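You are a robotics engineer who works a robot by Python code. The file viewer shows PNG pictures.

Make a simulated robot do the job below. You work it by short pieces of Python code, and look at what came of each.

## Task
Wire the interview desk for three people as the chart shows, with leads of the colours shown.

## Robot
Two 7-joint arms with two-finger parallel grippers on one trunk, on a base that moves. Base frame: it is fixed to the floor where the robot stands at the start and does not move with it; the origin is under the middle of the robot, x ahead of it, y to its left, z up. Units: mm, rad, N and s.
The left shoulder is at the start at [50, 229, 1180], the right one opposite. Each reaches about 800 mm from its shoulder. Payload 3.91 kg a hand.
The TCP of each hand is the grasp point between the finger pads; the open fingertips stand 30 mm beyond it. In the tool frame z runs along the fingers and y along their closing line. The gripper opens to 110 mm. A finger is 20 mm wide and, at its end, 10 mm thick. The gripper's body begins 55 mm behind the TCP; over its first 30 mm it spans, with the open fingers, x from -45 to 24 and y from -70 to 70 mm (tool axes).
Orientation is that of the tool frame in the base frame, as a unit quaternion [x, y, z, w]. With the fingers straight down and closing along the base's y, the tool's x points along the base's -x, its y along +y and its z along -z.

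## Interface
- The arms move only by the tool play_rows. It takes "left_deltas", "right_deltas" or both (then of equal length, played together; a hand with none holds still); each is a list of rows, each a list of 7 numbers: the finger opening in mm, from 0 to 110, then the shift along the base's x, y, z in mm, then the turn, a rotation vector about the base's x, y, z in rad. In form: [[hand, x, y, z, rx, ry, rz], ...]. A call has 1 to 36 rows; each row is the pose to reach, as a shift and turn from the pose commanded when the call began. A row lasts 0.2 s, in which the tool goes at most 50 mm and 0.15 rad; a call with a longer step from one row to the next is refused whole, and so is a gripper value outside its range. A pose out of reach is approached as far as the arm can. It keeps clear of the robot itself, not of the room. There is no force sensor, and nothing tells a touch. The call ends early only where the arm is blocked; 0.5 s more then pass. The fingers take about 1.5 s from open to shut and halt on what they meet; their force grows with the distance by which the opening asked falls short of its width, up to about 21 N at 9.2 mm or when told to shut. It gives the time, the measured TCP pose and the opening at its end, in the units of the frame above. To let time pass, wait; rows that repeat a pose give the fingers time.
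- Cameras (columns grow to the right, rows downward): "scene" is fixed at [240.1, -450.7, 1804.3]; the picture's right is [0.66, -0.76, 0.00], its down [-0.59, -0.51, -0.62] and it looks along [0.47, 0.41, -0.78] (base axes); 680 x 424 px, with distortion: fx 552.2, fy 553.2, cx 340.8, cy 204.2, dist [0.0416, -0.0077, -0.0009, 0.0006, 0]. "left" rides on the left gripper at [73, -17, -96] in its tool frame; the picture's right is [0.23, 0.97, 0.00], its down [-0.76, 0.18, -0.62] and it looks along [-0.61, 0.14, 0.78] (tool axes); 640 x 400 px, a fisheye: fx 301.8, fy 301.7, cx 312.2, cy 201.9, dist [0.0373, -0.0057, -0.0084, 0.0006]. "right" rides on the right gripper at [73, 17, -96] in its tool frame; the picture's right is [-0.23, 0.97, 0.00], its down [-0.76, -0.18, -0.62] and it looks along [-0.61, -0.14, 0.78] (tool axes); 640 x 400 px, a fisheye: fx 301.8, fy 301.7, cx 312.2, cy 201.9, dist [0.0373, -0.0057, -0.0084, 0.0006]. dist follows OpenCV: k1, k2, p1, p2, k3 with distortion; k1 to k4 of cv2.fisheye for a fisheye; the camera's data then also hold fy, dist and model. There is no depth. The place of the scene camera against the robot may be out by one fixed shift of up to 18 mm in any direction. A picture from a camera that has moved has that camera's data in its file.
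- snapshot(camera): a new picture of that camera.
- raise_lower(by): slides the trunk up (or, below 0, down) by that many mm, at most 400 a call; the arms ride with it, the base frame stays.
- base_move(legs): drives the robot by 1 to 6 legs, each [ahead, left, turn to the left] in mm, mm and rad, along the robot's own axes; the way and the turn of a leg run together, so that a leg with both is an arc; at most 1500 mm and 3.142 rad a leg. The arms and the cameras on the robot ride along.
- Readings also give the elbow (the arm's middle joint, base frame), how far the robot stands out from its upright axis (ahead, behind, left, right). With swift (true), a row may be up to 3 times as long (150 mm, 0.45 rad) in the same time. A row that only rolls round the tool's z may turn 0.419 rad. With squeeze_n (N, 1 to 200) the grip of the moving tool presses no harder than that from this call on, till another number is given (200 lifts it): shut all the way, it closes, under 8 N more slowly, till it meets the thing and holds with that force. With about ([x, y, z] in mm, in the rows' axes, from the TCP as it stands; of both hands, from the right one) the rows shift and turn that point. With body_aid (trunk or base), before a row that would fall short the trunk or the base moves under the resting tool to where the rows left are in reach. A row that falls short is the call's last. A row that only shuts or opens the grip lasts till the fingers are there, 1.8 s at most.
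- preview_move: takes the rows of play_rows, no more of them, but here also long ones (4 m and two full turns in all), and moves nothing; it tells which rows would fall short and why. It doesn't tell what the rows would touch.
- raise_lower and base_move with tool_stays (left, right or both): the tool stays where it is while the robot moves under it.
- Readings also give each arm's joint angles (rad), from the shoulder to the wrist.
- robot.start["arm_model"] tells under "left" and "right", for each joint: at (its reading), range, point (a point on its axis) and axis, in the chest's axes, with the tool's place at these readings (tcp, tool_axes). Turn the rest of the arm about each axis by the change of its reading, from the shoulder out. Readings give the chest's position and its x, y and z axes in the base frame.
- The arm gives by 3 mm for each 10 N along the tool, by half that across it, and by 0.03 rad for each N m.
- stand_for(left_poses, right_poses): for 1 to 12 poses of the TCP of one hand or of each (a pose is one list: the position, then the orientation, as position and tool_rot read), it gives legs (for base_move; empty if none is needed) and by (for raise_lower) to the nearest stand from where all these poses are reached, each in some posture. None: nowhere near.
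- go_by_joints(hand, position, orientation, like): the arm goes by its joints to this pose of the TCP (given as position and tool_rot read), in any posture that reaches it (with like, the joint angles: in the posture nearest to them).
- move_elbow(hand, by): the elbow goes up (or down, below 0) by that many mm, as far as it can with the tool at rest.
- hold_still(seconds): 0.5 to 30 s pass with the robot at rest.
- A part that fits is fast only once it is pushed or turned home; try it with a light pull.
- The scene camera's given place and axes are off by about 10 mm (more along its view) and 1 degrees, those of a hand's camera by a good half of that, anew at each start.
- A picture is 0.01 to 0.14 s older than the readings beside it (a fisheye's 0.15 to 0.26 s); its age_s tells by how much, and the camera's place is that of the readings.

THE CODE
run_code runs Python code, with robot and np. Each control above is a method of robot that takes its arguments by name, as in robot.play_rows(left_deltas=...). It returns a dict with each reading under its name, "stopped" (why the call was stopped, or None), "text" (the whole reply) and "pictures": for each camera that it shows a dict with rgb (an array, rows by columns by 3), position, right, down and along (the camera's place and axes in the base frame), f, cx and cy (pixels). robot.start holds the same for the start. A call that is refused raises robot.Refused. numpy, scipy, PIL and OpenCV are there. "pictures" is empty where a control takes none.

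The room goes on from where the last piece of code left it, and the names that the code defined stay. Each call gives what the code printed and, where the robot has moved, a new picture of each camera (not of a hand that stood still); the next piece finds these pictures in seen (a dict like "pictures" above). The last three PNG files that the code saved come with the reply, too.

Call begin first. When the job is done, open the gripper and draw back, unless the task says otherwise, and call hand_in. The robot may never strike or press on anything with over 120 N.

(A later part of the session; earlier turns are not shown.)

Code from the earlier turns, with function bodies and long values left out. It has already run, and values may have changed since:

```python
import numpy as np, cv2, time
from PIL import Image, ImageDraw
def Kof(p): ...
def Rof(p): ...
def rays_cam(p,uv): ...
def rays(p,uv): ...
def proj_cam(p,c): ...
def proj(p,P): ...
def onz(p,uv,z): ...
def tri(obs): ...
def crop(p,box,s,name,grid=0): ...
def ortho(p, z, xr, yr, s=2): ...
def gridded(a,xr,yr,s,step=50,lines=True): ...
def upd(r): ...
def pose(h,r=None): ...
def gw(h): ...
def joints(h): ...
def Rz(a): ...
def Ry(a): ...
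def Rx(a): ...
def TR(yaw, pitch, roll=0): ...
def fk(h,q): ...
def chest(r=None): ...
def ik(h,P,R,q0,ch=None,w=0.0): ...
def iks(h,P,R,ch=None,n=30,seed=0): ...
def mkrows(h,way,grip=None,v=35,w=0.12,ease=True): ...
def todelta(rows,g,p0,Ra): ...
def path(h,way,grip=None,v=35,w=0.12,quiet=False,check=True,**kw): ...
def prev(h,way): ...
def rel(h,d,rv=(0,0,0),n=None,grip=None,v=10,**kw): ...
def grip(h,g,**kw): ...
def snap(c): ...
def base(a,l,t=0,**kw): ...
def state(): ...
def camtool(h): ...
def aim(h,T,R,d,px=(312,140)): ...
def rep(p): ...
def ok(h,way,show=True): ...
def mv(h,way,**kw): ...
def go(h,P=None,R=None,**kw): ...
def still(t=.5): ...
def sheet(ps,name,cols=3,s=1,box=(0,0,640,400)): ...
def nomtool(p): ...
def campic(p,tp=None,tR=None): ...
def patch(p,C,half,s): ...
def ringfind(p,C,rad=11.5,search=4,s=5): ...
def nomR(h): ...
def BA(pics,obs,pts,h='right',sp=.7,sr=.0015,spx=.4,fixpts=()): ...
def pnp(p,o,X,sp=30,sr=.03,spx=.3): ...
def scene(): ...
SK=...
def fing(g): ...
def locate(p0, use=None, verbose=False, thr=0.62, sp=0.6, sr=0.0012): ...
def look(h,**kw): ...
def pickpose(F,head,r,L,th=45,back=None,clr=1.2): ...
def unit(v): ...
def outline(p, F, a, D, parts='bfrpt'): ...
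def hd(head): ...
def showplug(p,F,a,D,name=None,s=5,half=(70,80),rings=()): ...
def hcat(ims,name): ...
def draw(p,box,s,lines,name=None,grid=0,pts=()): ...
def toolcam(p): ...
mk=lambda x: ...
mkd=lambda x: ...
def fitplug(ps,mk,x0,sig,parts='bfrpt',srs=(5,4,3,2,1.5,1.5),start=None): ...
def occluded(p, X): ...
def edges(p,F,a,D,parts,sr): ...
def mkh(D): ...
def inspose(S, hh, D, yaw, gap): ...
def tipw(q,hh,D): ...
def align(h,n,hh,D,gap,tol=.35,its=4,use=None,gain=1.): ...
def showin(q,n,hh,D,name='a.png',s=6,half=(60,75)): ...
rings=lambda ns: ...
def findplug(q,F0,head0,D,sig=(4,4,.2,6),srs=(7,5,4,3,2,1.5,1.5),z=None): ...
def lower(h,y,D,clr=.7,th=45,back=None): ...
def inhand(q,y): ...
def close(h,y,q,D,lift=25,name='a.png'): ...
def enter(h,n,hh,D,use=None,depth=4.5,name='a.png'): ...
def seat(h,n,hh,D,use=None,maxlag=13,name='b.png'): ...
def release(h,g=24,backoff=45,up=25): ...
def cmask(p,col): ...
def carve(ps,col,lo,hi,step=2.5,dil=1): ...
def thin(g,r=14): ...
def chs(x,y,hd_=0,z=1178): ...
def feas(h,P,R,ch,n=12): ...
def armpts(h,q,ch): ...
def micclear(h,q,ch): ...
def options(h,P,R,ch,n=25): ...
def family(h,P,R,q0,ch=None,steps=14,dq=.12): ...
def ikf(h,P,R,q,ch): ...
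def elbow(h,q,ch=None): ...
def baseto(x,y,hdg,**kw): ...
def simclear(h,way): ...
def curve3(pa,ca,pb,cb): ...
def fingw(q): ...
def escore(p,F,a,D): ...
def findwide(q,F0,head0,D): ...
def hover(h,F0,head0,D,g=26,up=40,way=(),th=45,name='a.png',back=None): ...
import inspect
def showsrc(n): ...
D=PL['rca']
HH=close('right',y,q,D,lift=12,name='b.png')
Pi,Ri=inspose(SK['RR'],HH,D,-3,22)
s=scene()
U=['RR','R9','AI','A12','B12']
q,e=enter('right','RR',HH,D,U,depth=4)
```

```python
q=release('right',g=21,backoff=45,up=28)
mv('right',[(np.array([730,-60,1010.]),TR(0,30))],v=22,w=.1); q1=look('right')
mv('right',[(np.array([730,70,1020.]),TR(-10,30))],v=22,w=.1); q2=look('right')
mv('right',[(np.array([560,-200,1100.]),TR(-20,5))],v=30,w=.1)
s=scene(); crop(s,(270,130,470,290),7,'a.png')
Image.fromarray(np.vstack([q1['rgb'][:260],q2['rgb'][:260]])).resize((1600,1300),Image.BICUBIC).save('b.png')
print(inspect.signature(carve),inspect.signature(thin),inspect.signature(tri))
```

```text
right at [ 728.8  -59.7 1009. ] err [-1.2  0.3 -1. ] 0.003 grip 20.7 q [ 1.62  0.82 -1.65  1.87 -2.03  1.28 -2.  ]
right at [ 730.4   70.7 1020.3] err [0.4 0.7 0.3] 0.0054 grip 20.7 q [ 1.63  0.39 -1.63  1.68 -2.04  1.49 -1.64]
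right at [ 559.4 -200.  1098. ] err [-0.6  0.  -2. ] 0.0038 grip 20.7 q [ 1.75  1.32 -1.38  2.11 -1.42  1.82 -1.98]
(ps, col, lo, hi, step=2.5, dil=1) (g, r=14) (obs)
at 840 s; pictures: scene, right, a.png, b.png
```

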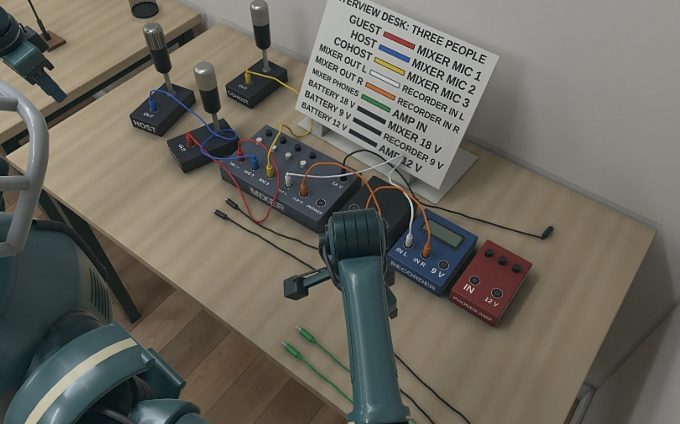

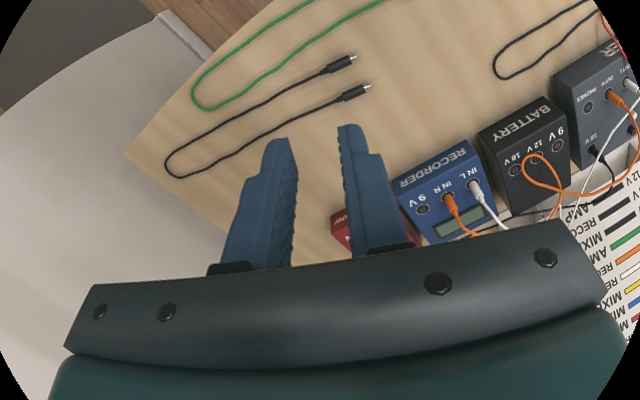

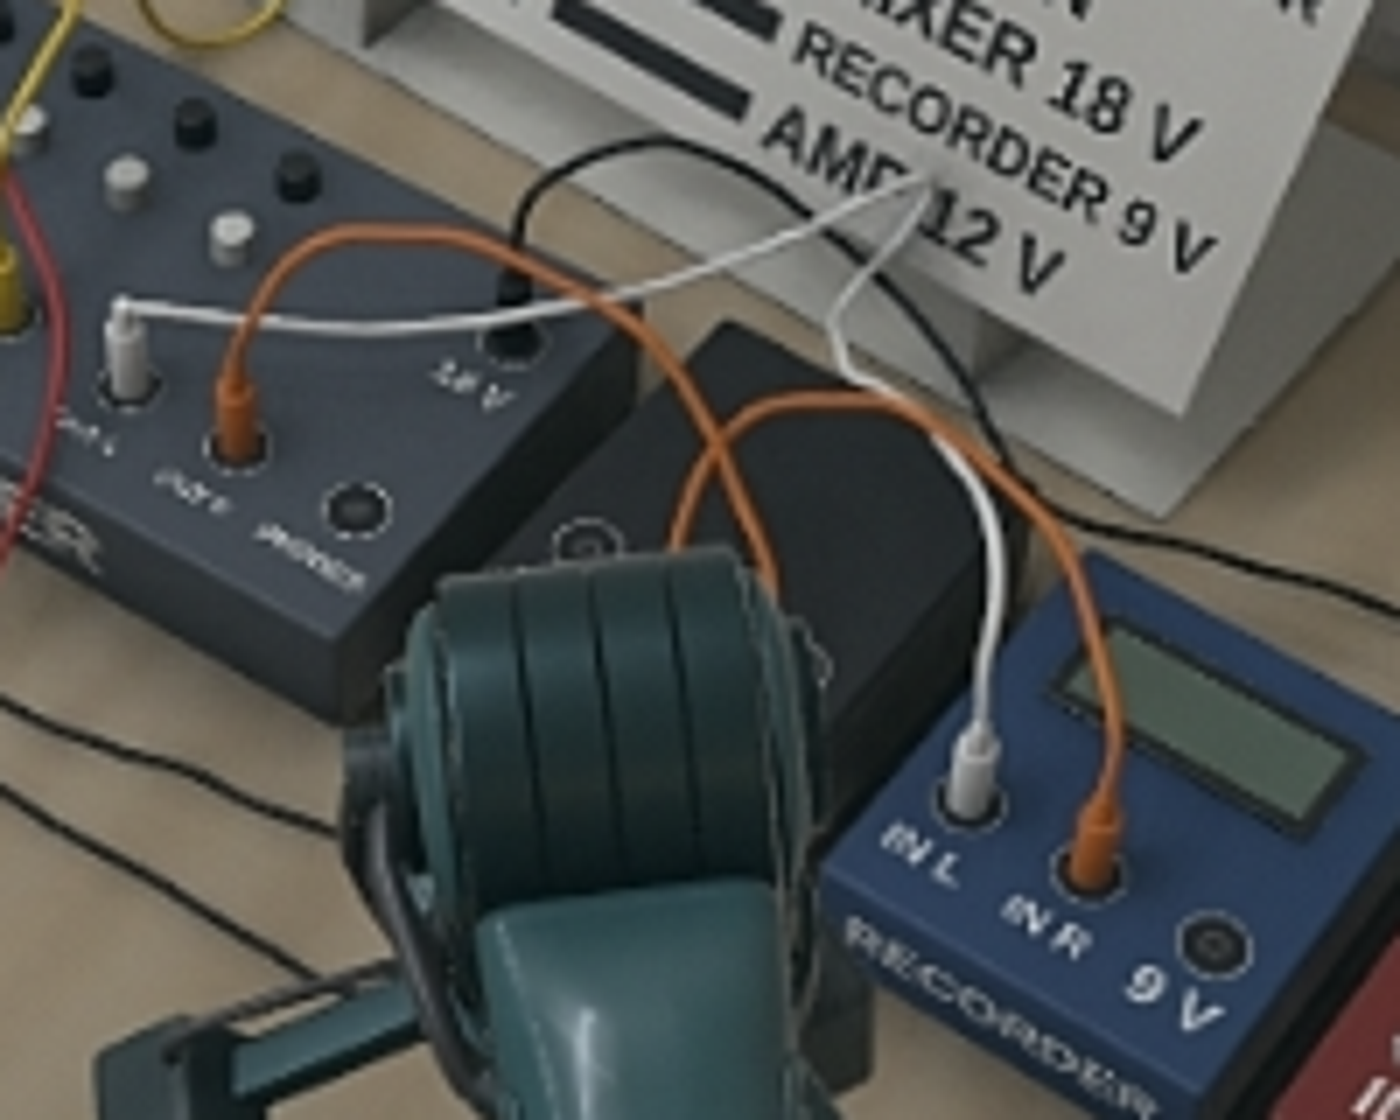

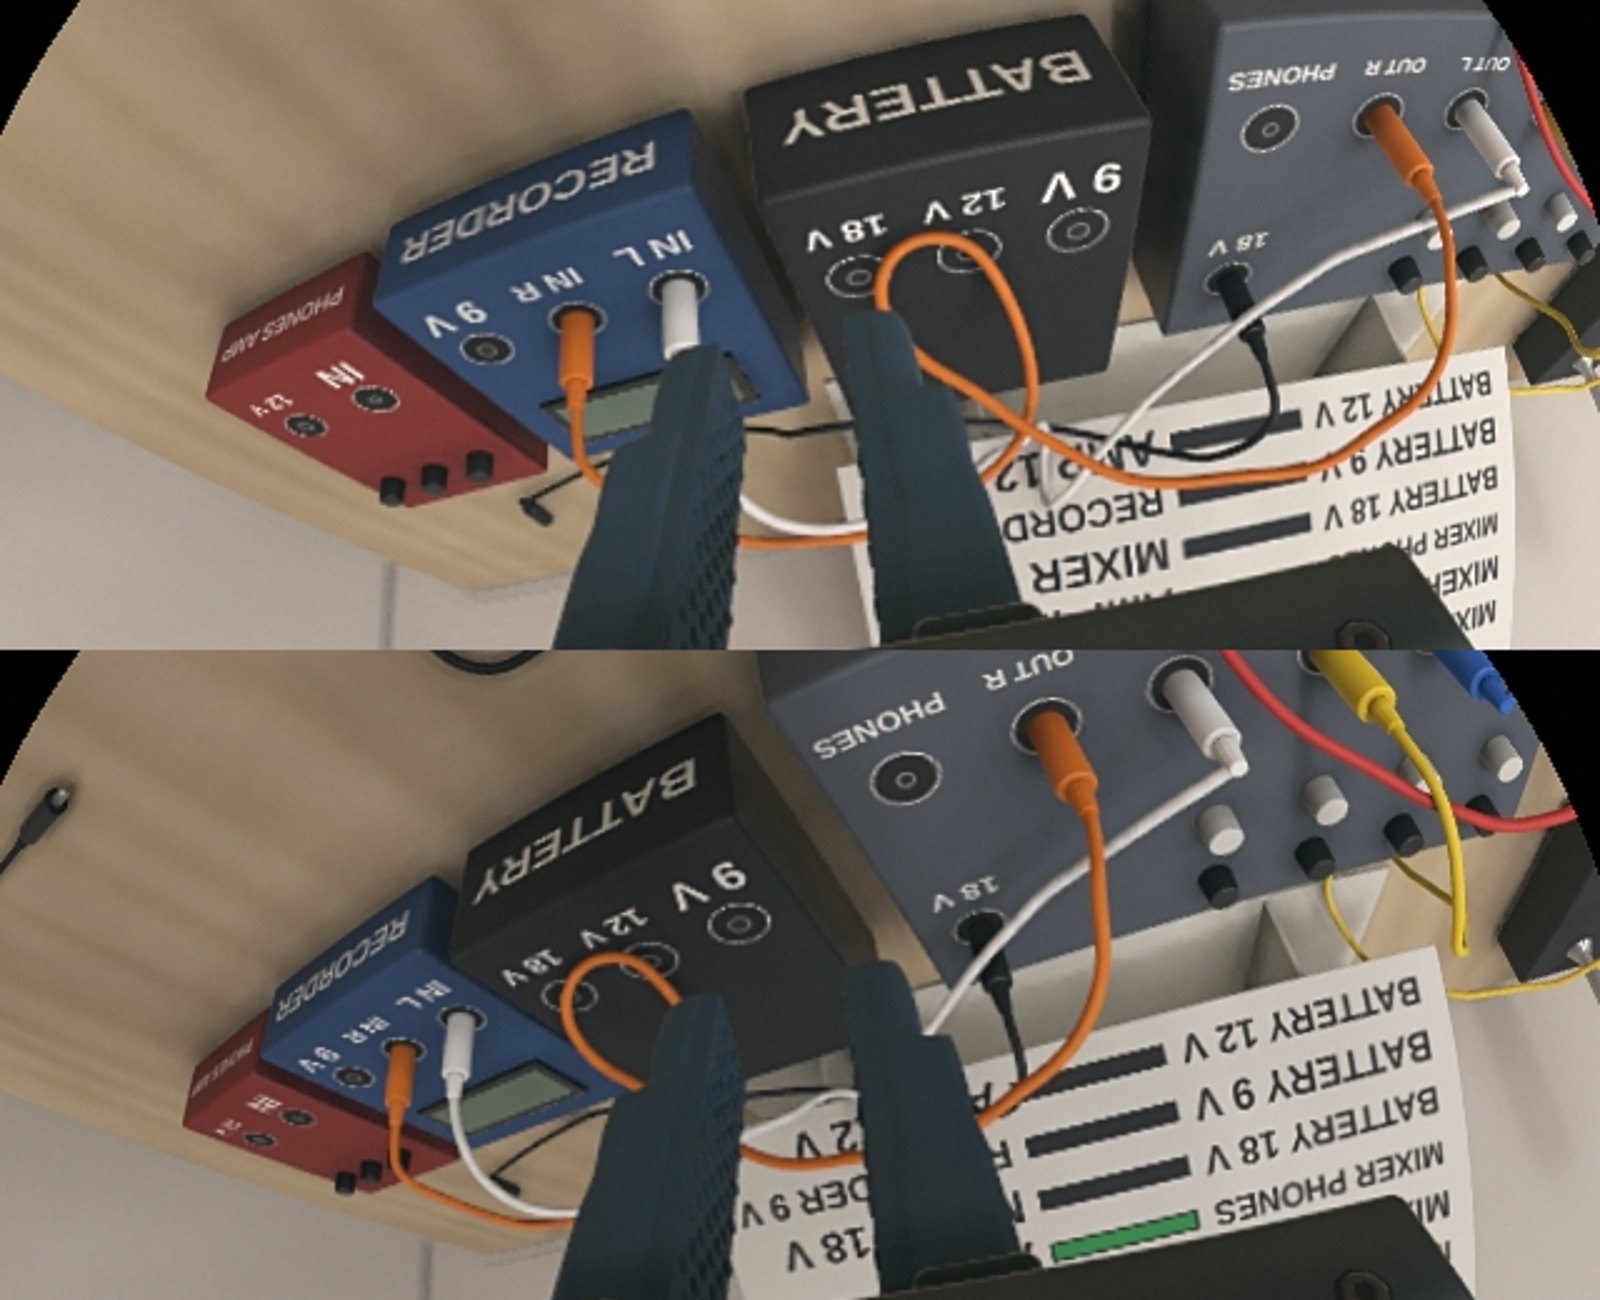

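```python
try:
    g=carve([q1,q2,s,look('right')],'orange',(780,-170,890),(980,170,1030)); print(np.round(thin(g)))
except Exception as ex: print('carve',ex)
P,R=pickpose(np.array([523,-58.]),90,D['r'],D['L'],45,None,clr=.7)
Pi,Ri=inspose(SK['AI'],HH,D,-10,22)
print(ok('right',[(np.array([540,-110,990.]),TR(-70,-30)),(P+[0,0,40],R),(P,R),(np.array([600,-130,980.]),TR(-65,-15)),(np.array([730,-230,1000.]),TR(-15,38)),(Pi,Ri),(Pi-[0,0,40],Ri)]))
y,q=hover('right',[523,-58],90,D,g=24,way=[(np.array([540,-110,990.]),TR(-70,-30))])
```

```text
[[ 784.  141.  917.]
 [ 785.  143.  900.]
 [ 786.  142.  930.]
 [ 792.  149.  894.]
 [ 792.  147.  910.]
 [ 792.  145.  922.]
 [ 799.  151.  898.]
 [ 804.  154.  891.]
 [ 832. -147.  902.]
 [ 834. -147.  918.]
 [ 837. -148.  893.]
 [ 834.  -20.  942.]
 [ 841.   26.  979.]
 [ 840. -148.  905.]]
True
right at [523.6 -92.6 910.3] err [0.6  0.34 1.02] 0.0014 grip 23.7 q [ 1.15  1.42 -1.59  2.1  -1.06  0.81 -1.28]
plug [522.45 -60.39 845.9   90.95] (0.1, np.float64(2.37)) []
at 846 s; pictures: scene, right, a.png
```

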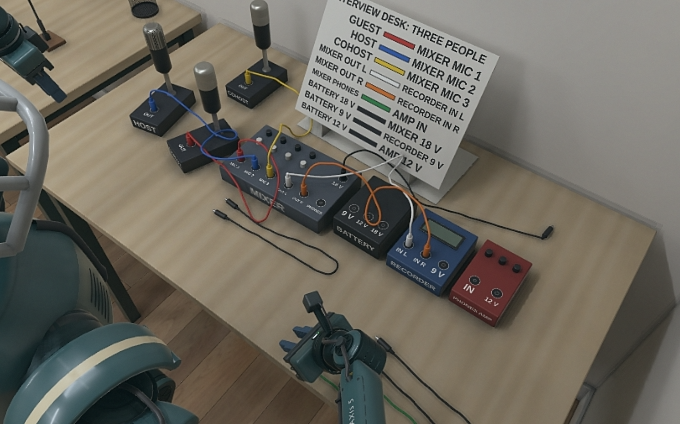

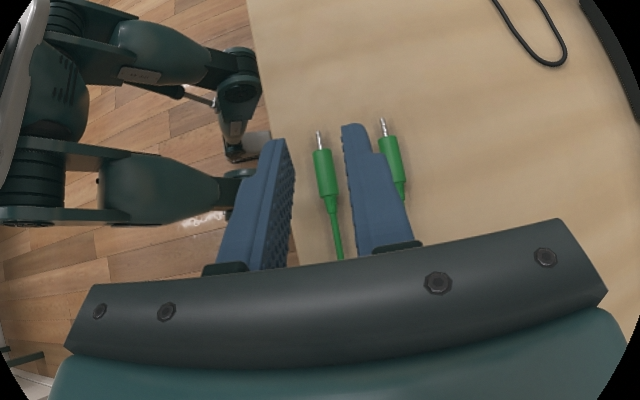

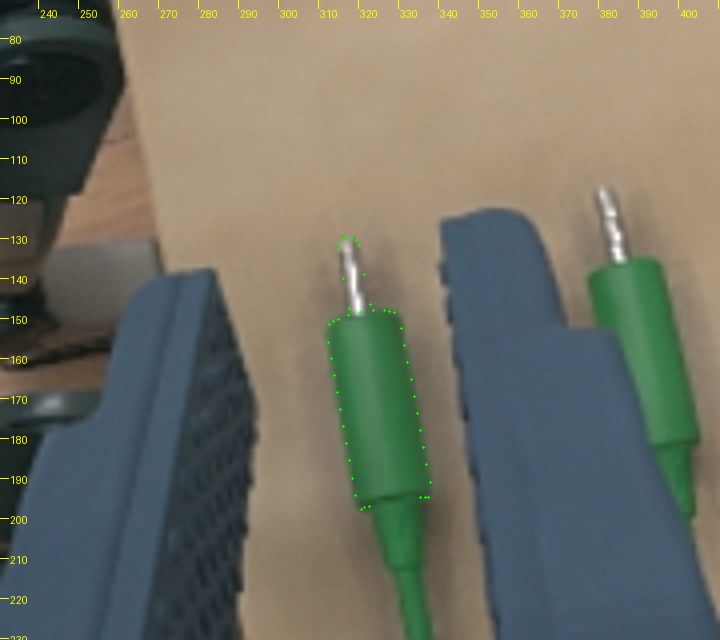

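```python
y,q=lower('right',y,D); HH=close('right',y,q,D,name='b.png')
mv('right',[(np.array([620,-70,930.]),TR(-80,-35)),(np.array([715,-90,985.]),TR(-50,0))],v=18,w=.09)
```

```text
lower [522.73 -60.16 845.92  90.95] 0.21 d [ -0.65   0.33 -10.1 ] [-0.06  0.1   0.31]
lower [522.73 -61.19 845.92  90.55] 0.18 d [-1.02  0.01 -0.  ] [ 0.32 -0.29 -0.62]
lower [522.58 -61.46 845.91  90.72] 0.04 d [ 0.66 -0.71  1.34] [ 0.27 -0.27 -0.44]
grip 10.7 10.7 h0 [-5.4  -0.1  25.66 45.27  0.2 ] hh [-5.43 -0.01 25.77 45.23  0.27] 0.3
right at [715.9 -90.6 983.9] err [ 0.9 -0.6 -1.1] 0.0033 grip 10.7 q [ 1.61  0.72 -1.64  1.49 -1.54  1.54 -1.49]
at 858 s; pictures: scene, right, b.png
```

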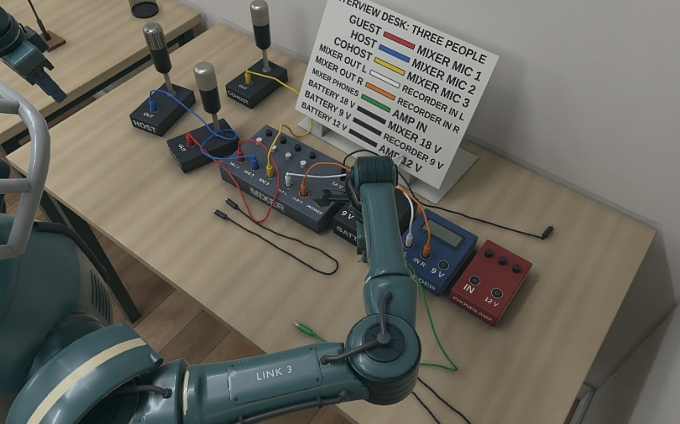

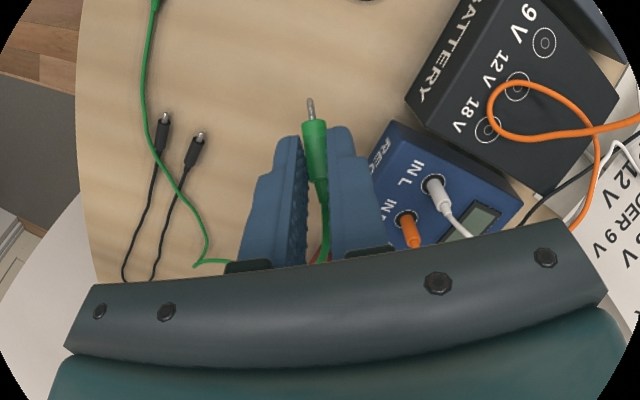

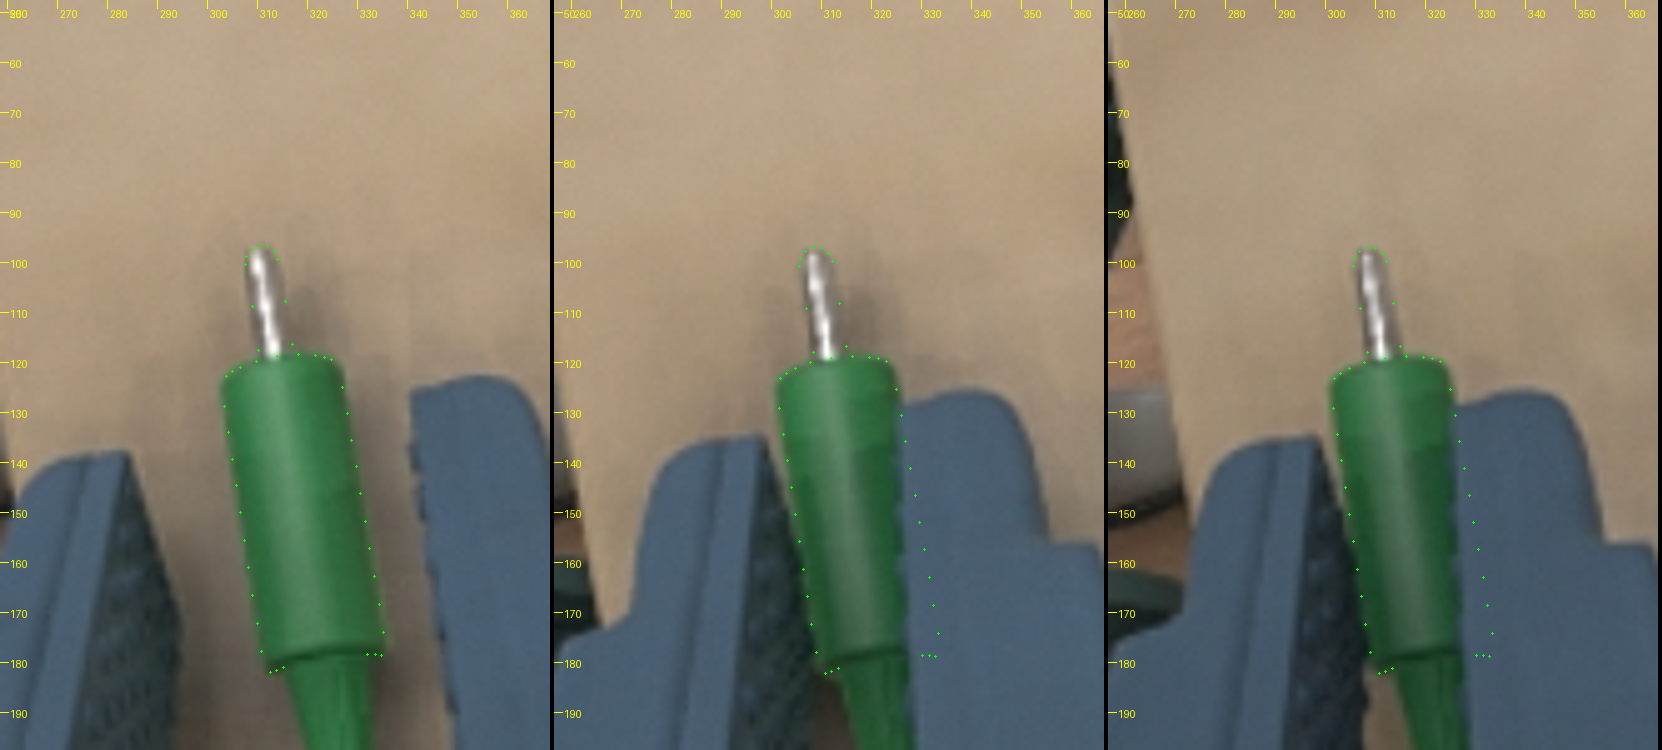

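```python
Pi,Ri=inspose(SK['AI'],HH,D,-8,22)
mv('right',[(np.array([770,-190,1015.]),TR(-20,35)),(Pi+[-5,0,35],Ri),(Pi,Ri)],v=16,w=.08)
q=look('right',verbose=True); print(list(q['rings']), tipw(q,HH,D)[0]-SK['AI'])
s=scene(); crop(s,(260,170,590,424),4,'a.png')
```

```text
right at [ 825.1 -250.3  957.1] err [-0.22  0.11  1.95] 0.0051 grip 10.7 q [ 1.5   1.   -1.76  1.48 -2.25  0.75 -2.16]
locate ['A12', 'AI', 'R9'] corr [-0.89  0.41 -0.12] [ 0.13  0.17 -0.18] res 0.056999999999999995
['A12', 'AI', 'R9'] [-0.82 -0.25 23.37]
at 864 s; pictures: scene, right, a.png
```

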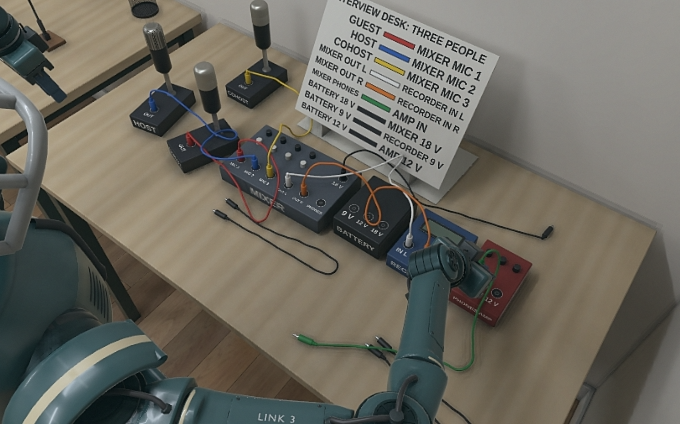

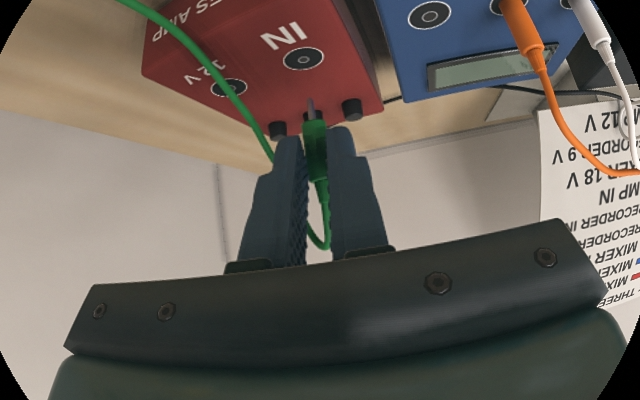

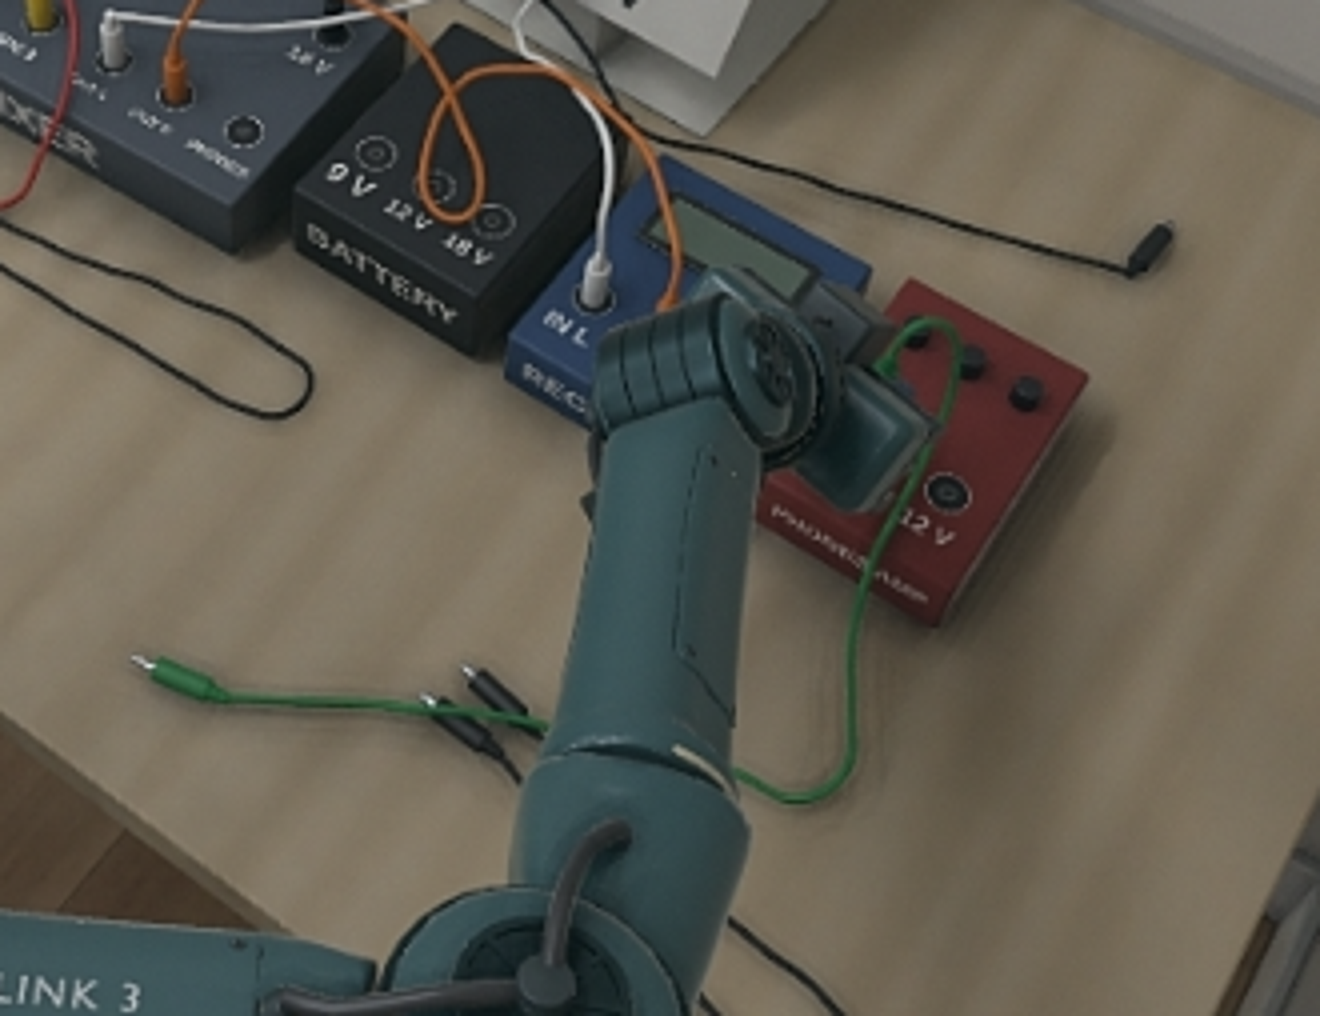

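```python
U=['AI','A12','R9']
q,e=enter('right','AI',HH,D,U,depth=4)
if e[2]<-2.2 and np.linalg.norm(e[:2])<1.3: okk=seat('right','AI',HH,D,U)
```

```text
align AI err [  0.36   0.56 -14.1 ] tilt [-0.06 -0.25] ['AI', 'A12', 'R9']
align AI err [ 0.04 -0.63 -0.13] tilt [-0.04 -0.24] ['AI', 'A12', 'R9']
align AI err [ 0.02 -0.56 -6.72] tilt [-0.04 -0.24] ['AI', 'A12', 'R9']
align AI err [-0.18 -0.23  0.2 ] tilt [-0.02 -0.25] ['AI', 'A12', 'R9']
entered [-0.03  0.03 -3.08] [ 0.05 -0.27] ['AI', 'R9']
seat cmd -10.0 [-0.16  0.05 -7.47] [0.04 0.04] ['AI', 'R9']
seat cmd -16.0 [-0.01  0.09 -9.19] [ 0.47 -0.  ] ['AI', 'R9']
seat cmd -22.0 [  1.05   0.29 -14.04] [0.72 0.02] ['R9']
seat cmd -24.0 [  0.71   0.21 -13.98] [0.81 0.03] ['R9']
done True after light pull [  0.09   0.16 -13.79] ['AI', 'R9']
at 877 s; pictures: scene, right, a.png, b.png
```

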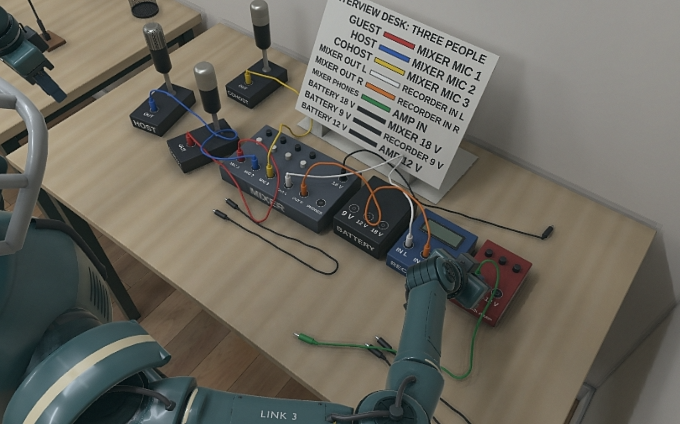

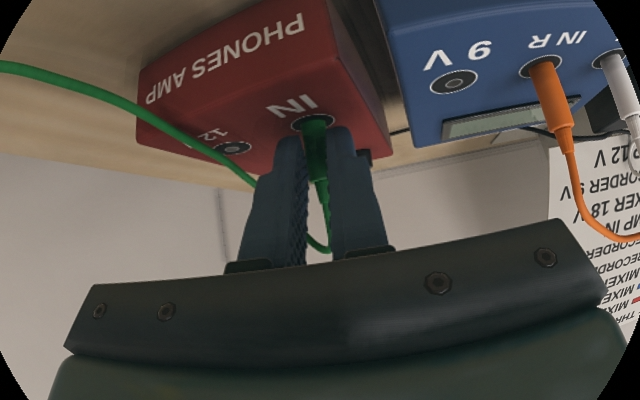

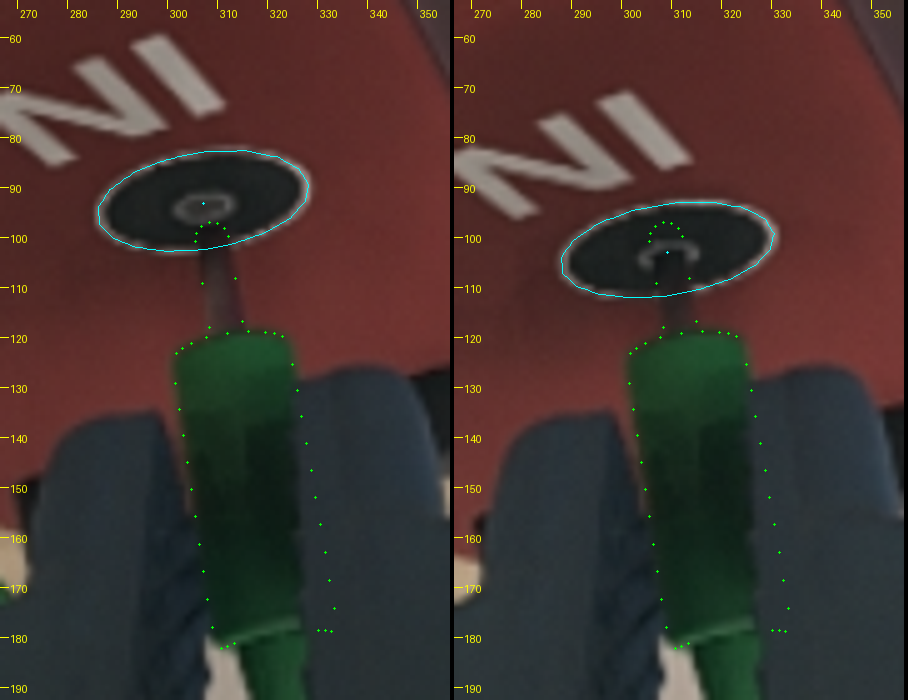

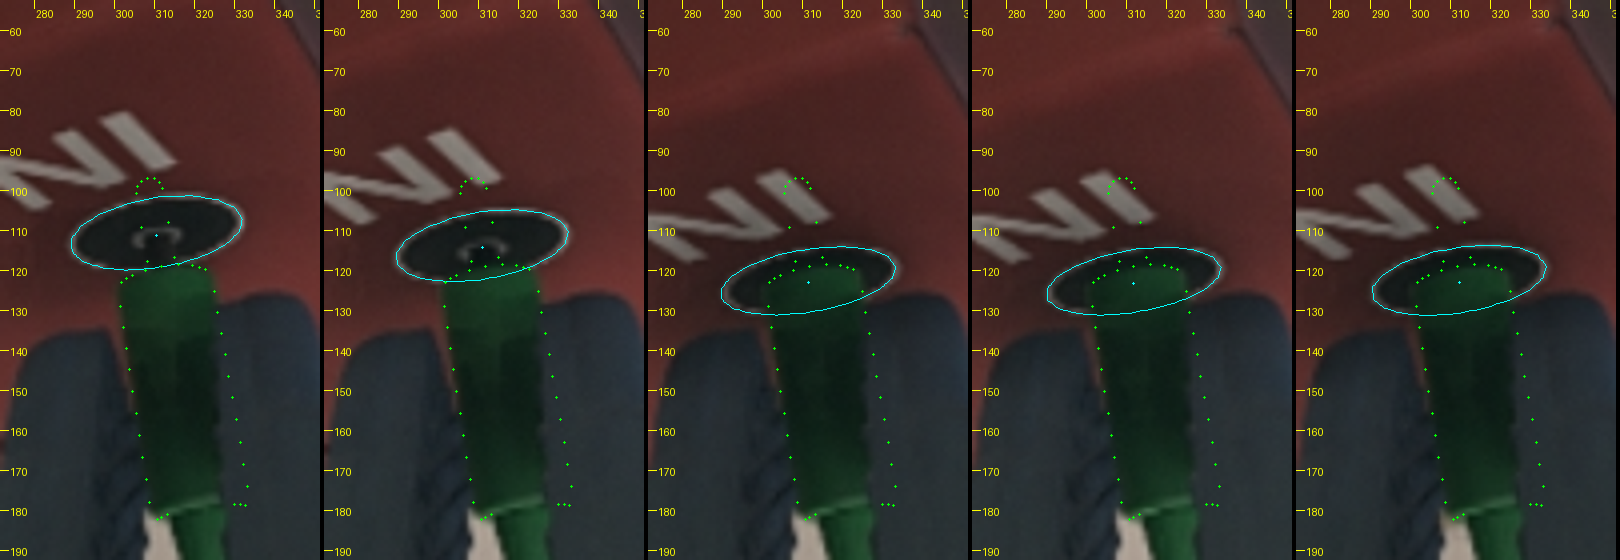

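```python
q=release('right',g=21,backoff=45,up=30)
s=scene(); crop(s,(270,300,400,380),10,'b.png',10)
F=onz(s,(298.5,336.3),846); B=onz(s,(311,341),846); head=np.degrees(np.arctan2(*(F-B)[1::-1])); print(F,B,head)
y,q=hover('right',F[:2],head,D,g=24,way=[(np.array([700,-200,1020.]),TR(-25,25)),(np.array([590,-110,980.]),TR(-60,-25))])
```

```text
[551.55 -63.07 846.  ] [560.12 -87.3  846.  ] 109.48097547758891
right at [562.2 -95.4 909.5] err [-1.    0.61  0.22] 0.0062 grip 24.5 q [ 1.32  1.2  -1.69  1.81 -0.92  1.13 -1.58]
plug [552.11 -64.72 845.94 106.84] (0.07, np.float64(2.33)) []
at 888 s; pictures: scene, right, b.png, a.png
```

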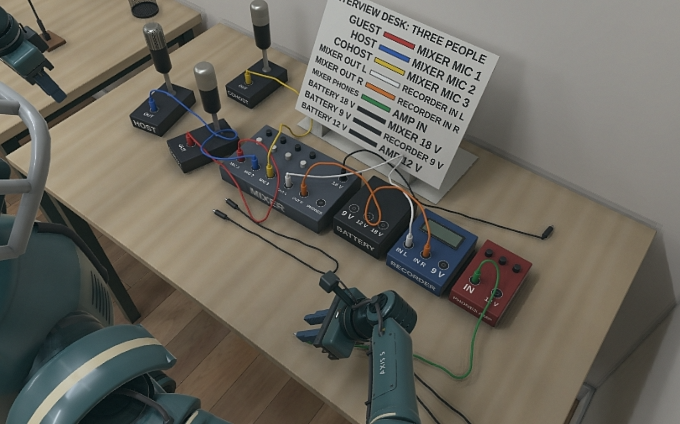

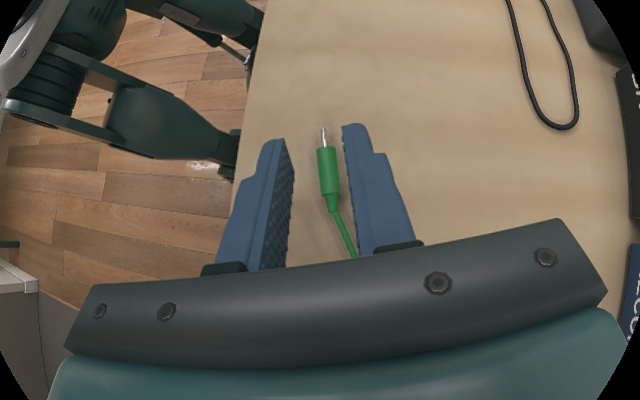

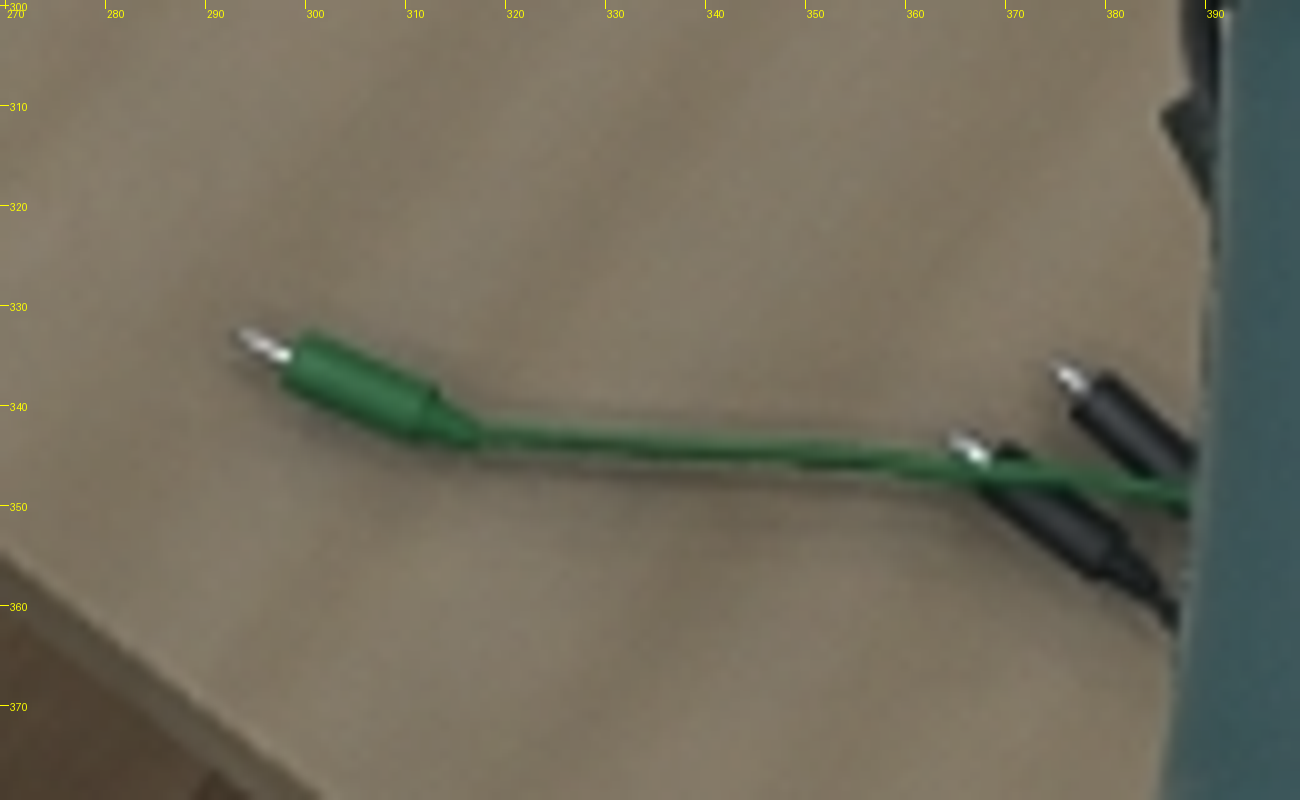

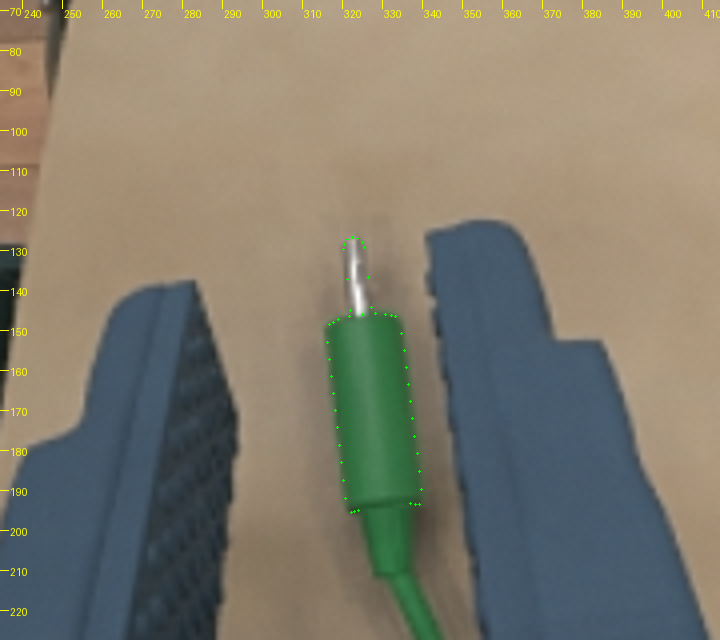

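```python
y,q=lower('right',y,D); HH=close('right',y,q,D,name='b.png')
Pi,Ri=inspose(SK['PH'],HH,D,5,22)
mv('right',[(np.array([590,-30,975.]),TR(-55,-15)),(np.array([690,70,1000.]),TR(-5,35)),(Pi+[-10,0,25],Ri),(Pi,Ri)],v=18,w=.09)
q=look('right',verbose=True); print(list(q['rings']), tipw(q,HH,D)[0]-SK['PH'])
s=scene(); crop(s,(230,140,560,424),4,'a.png')
```

```text
lower [552.25 -64.73 845.91 106.85] 0.06 d [-0.05  0.55 -8.32] [ 0.19  0.1  -0.16]
lower [552.66 -64.67 845.92 106.89] 0.08 d [ 0.03 -0.23  0.07] [-0.03 -0.09  0.25]
grip 10.3 10.3 h0 [-6.09 -0.1  26.87 44.95  0.2 ] hh [-6.08 -0.2  26.79 44.96  0.15] 0.23
right at [768.6  95.  960.2] err [ 0.78 -1.36 -0.57] 0.0045 grip 10.3 q [ 1.68  0.34 -1.96  1.66 -2.35  1.07 -1.56]
locate ['B18', 'B9', 'OR', 'PH'] corr [ 0.16 -0.8   0.06] [-0.53 -0.08 -0.29] res 0.099
['B18', 'B9', 'OR', 'PH'] [ 0.24 -2.07 21.86]
at 903 s; pictures: scene, right, b.png, a.png
```

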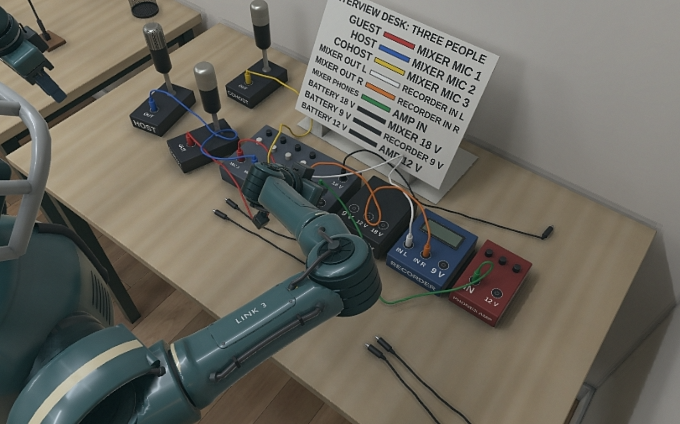

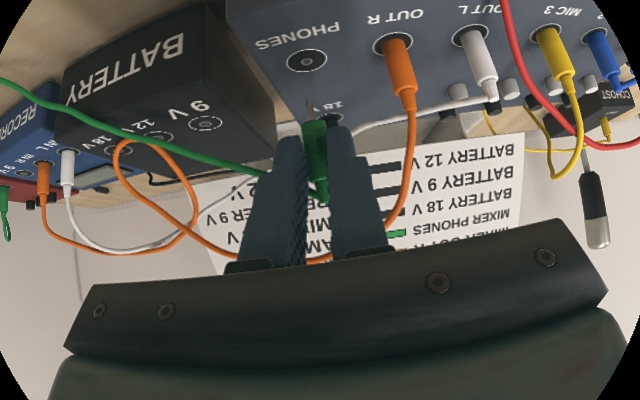

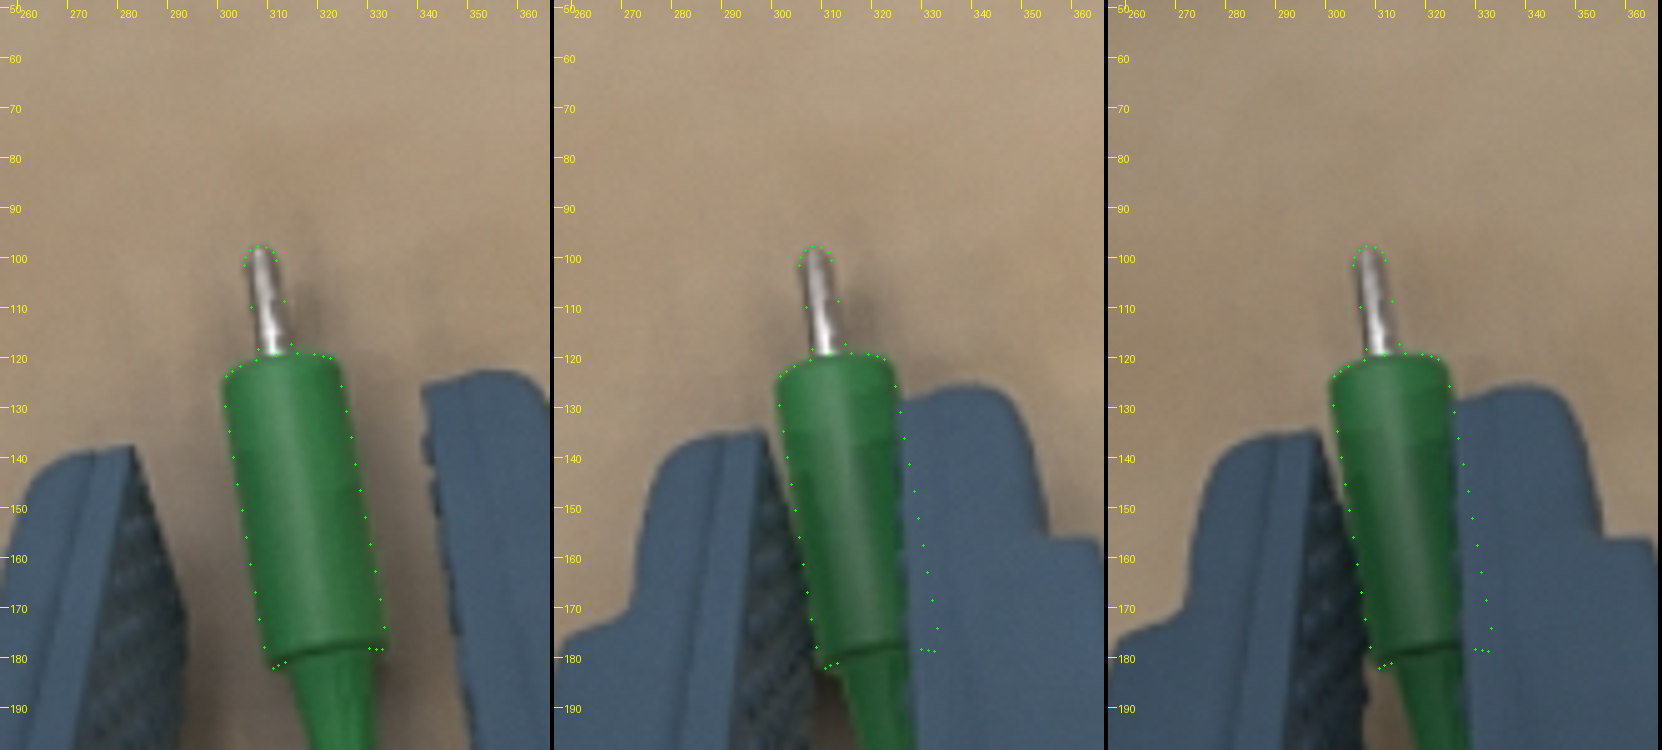

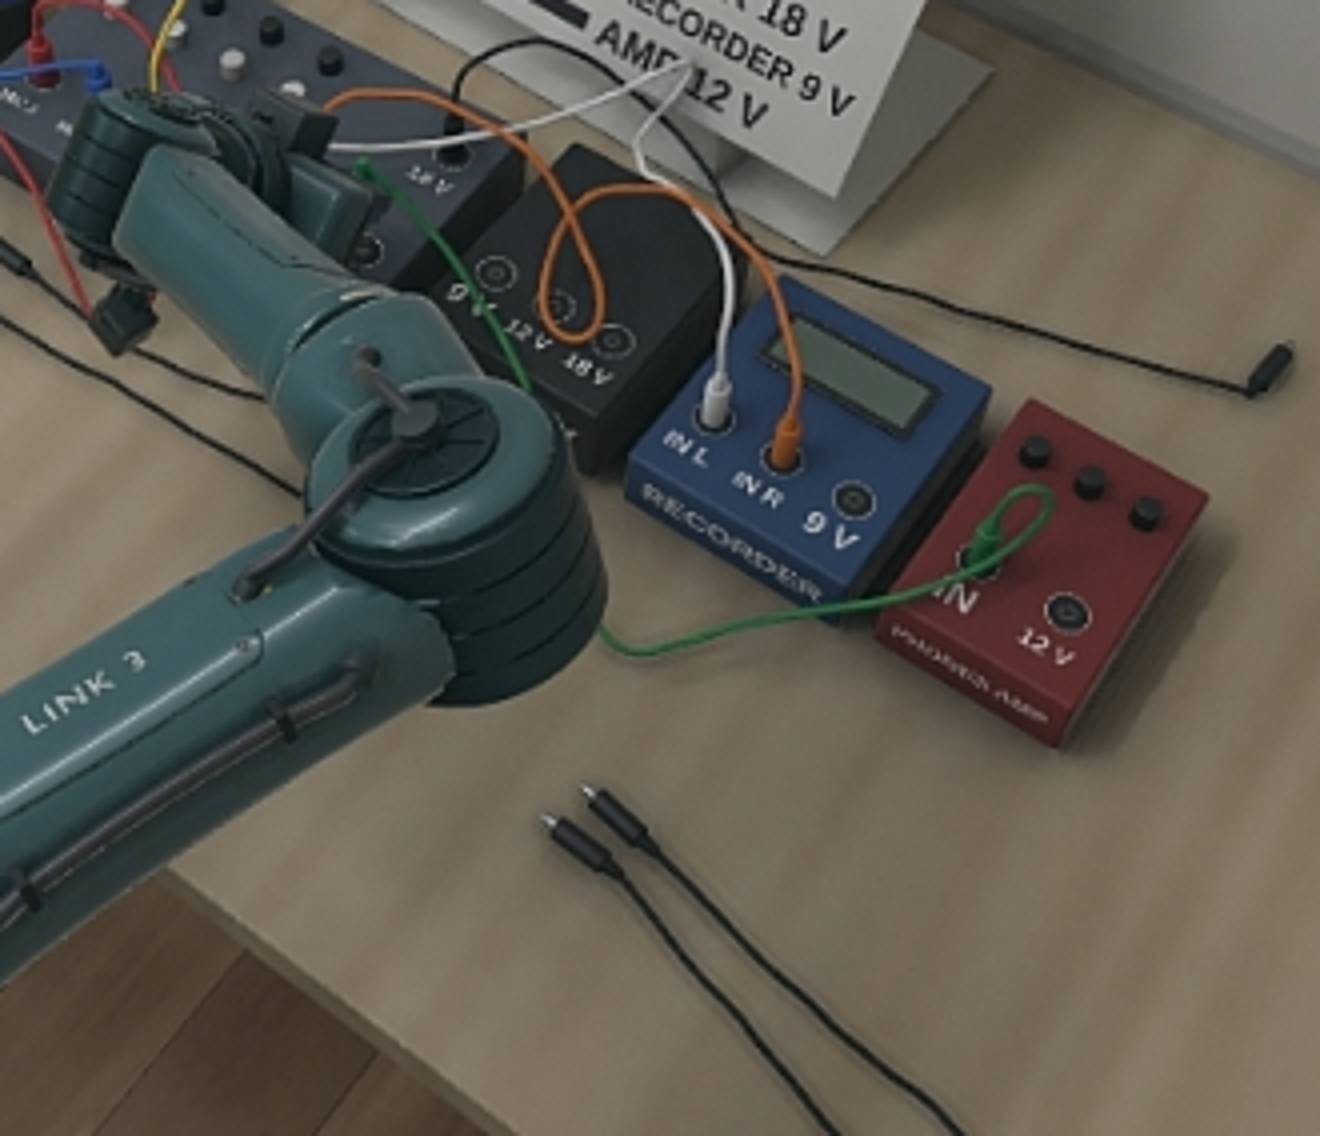

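```python
U=['PH','B9','OR']
q,e=enter('right','PH',HH,D,U,depth=4)
if e[2]<-2.2 and np.linalg.norm(e[:2])<1.3: okk=seat('right','PH',HH,D,U)
```

```text
align PH err [ -0.38   2.22 -12.98] tilt [ 0.04 -0.19] ['PH', 'B9', 'OR']
align PH err [-0.46 -0.52  0.56] tilt [-0.01 -0.16] ['PH', 'B9', 'OR']
align PH err [-0.55 -0.55 -6.23] tilt [ 0.   -0.17] ['PH', 'B9', 'OR']
align PH err [ 0.49  0.21 -0.46] tilt [-0.05 -0.18] ['PH', 'B9']
align PH err [ 0.3   0.32 -0.36] tilt [-0.04 -0.19] ['PH', 'B9', 'OR']
align PH err [-0.64 -0.21  0.69] tilt [-0.08 -0.17] ['PH', 'B9', 'OR']
entered [ 0.29  0.24 -3.48] [ 0.14 -0.22] ['PH', 'B9']
seat cmd -10.0 [ 0.6   0.23 -7.98] [ 0.37 -0.26] ['PH', 'B9']
seat cmd -16.0 [-0.31  0.63 -9.48] [ 0.82 -0.13] []
seat cmd -22.0 [  1.35   0.57 -13.64] [ 1.07 -0.1 ] []
seat cmd -24.0 [  1.52   0.57 -13.8 ] [1.09 0.07] []
done True after light pull [  0.48   0.75 -14.74] []
at 917 s; pictures: scene, right, a.png, b.png
```

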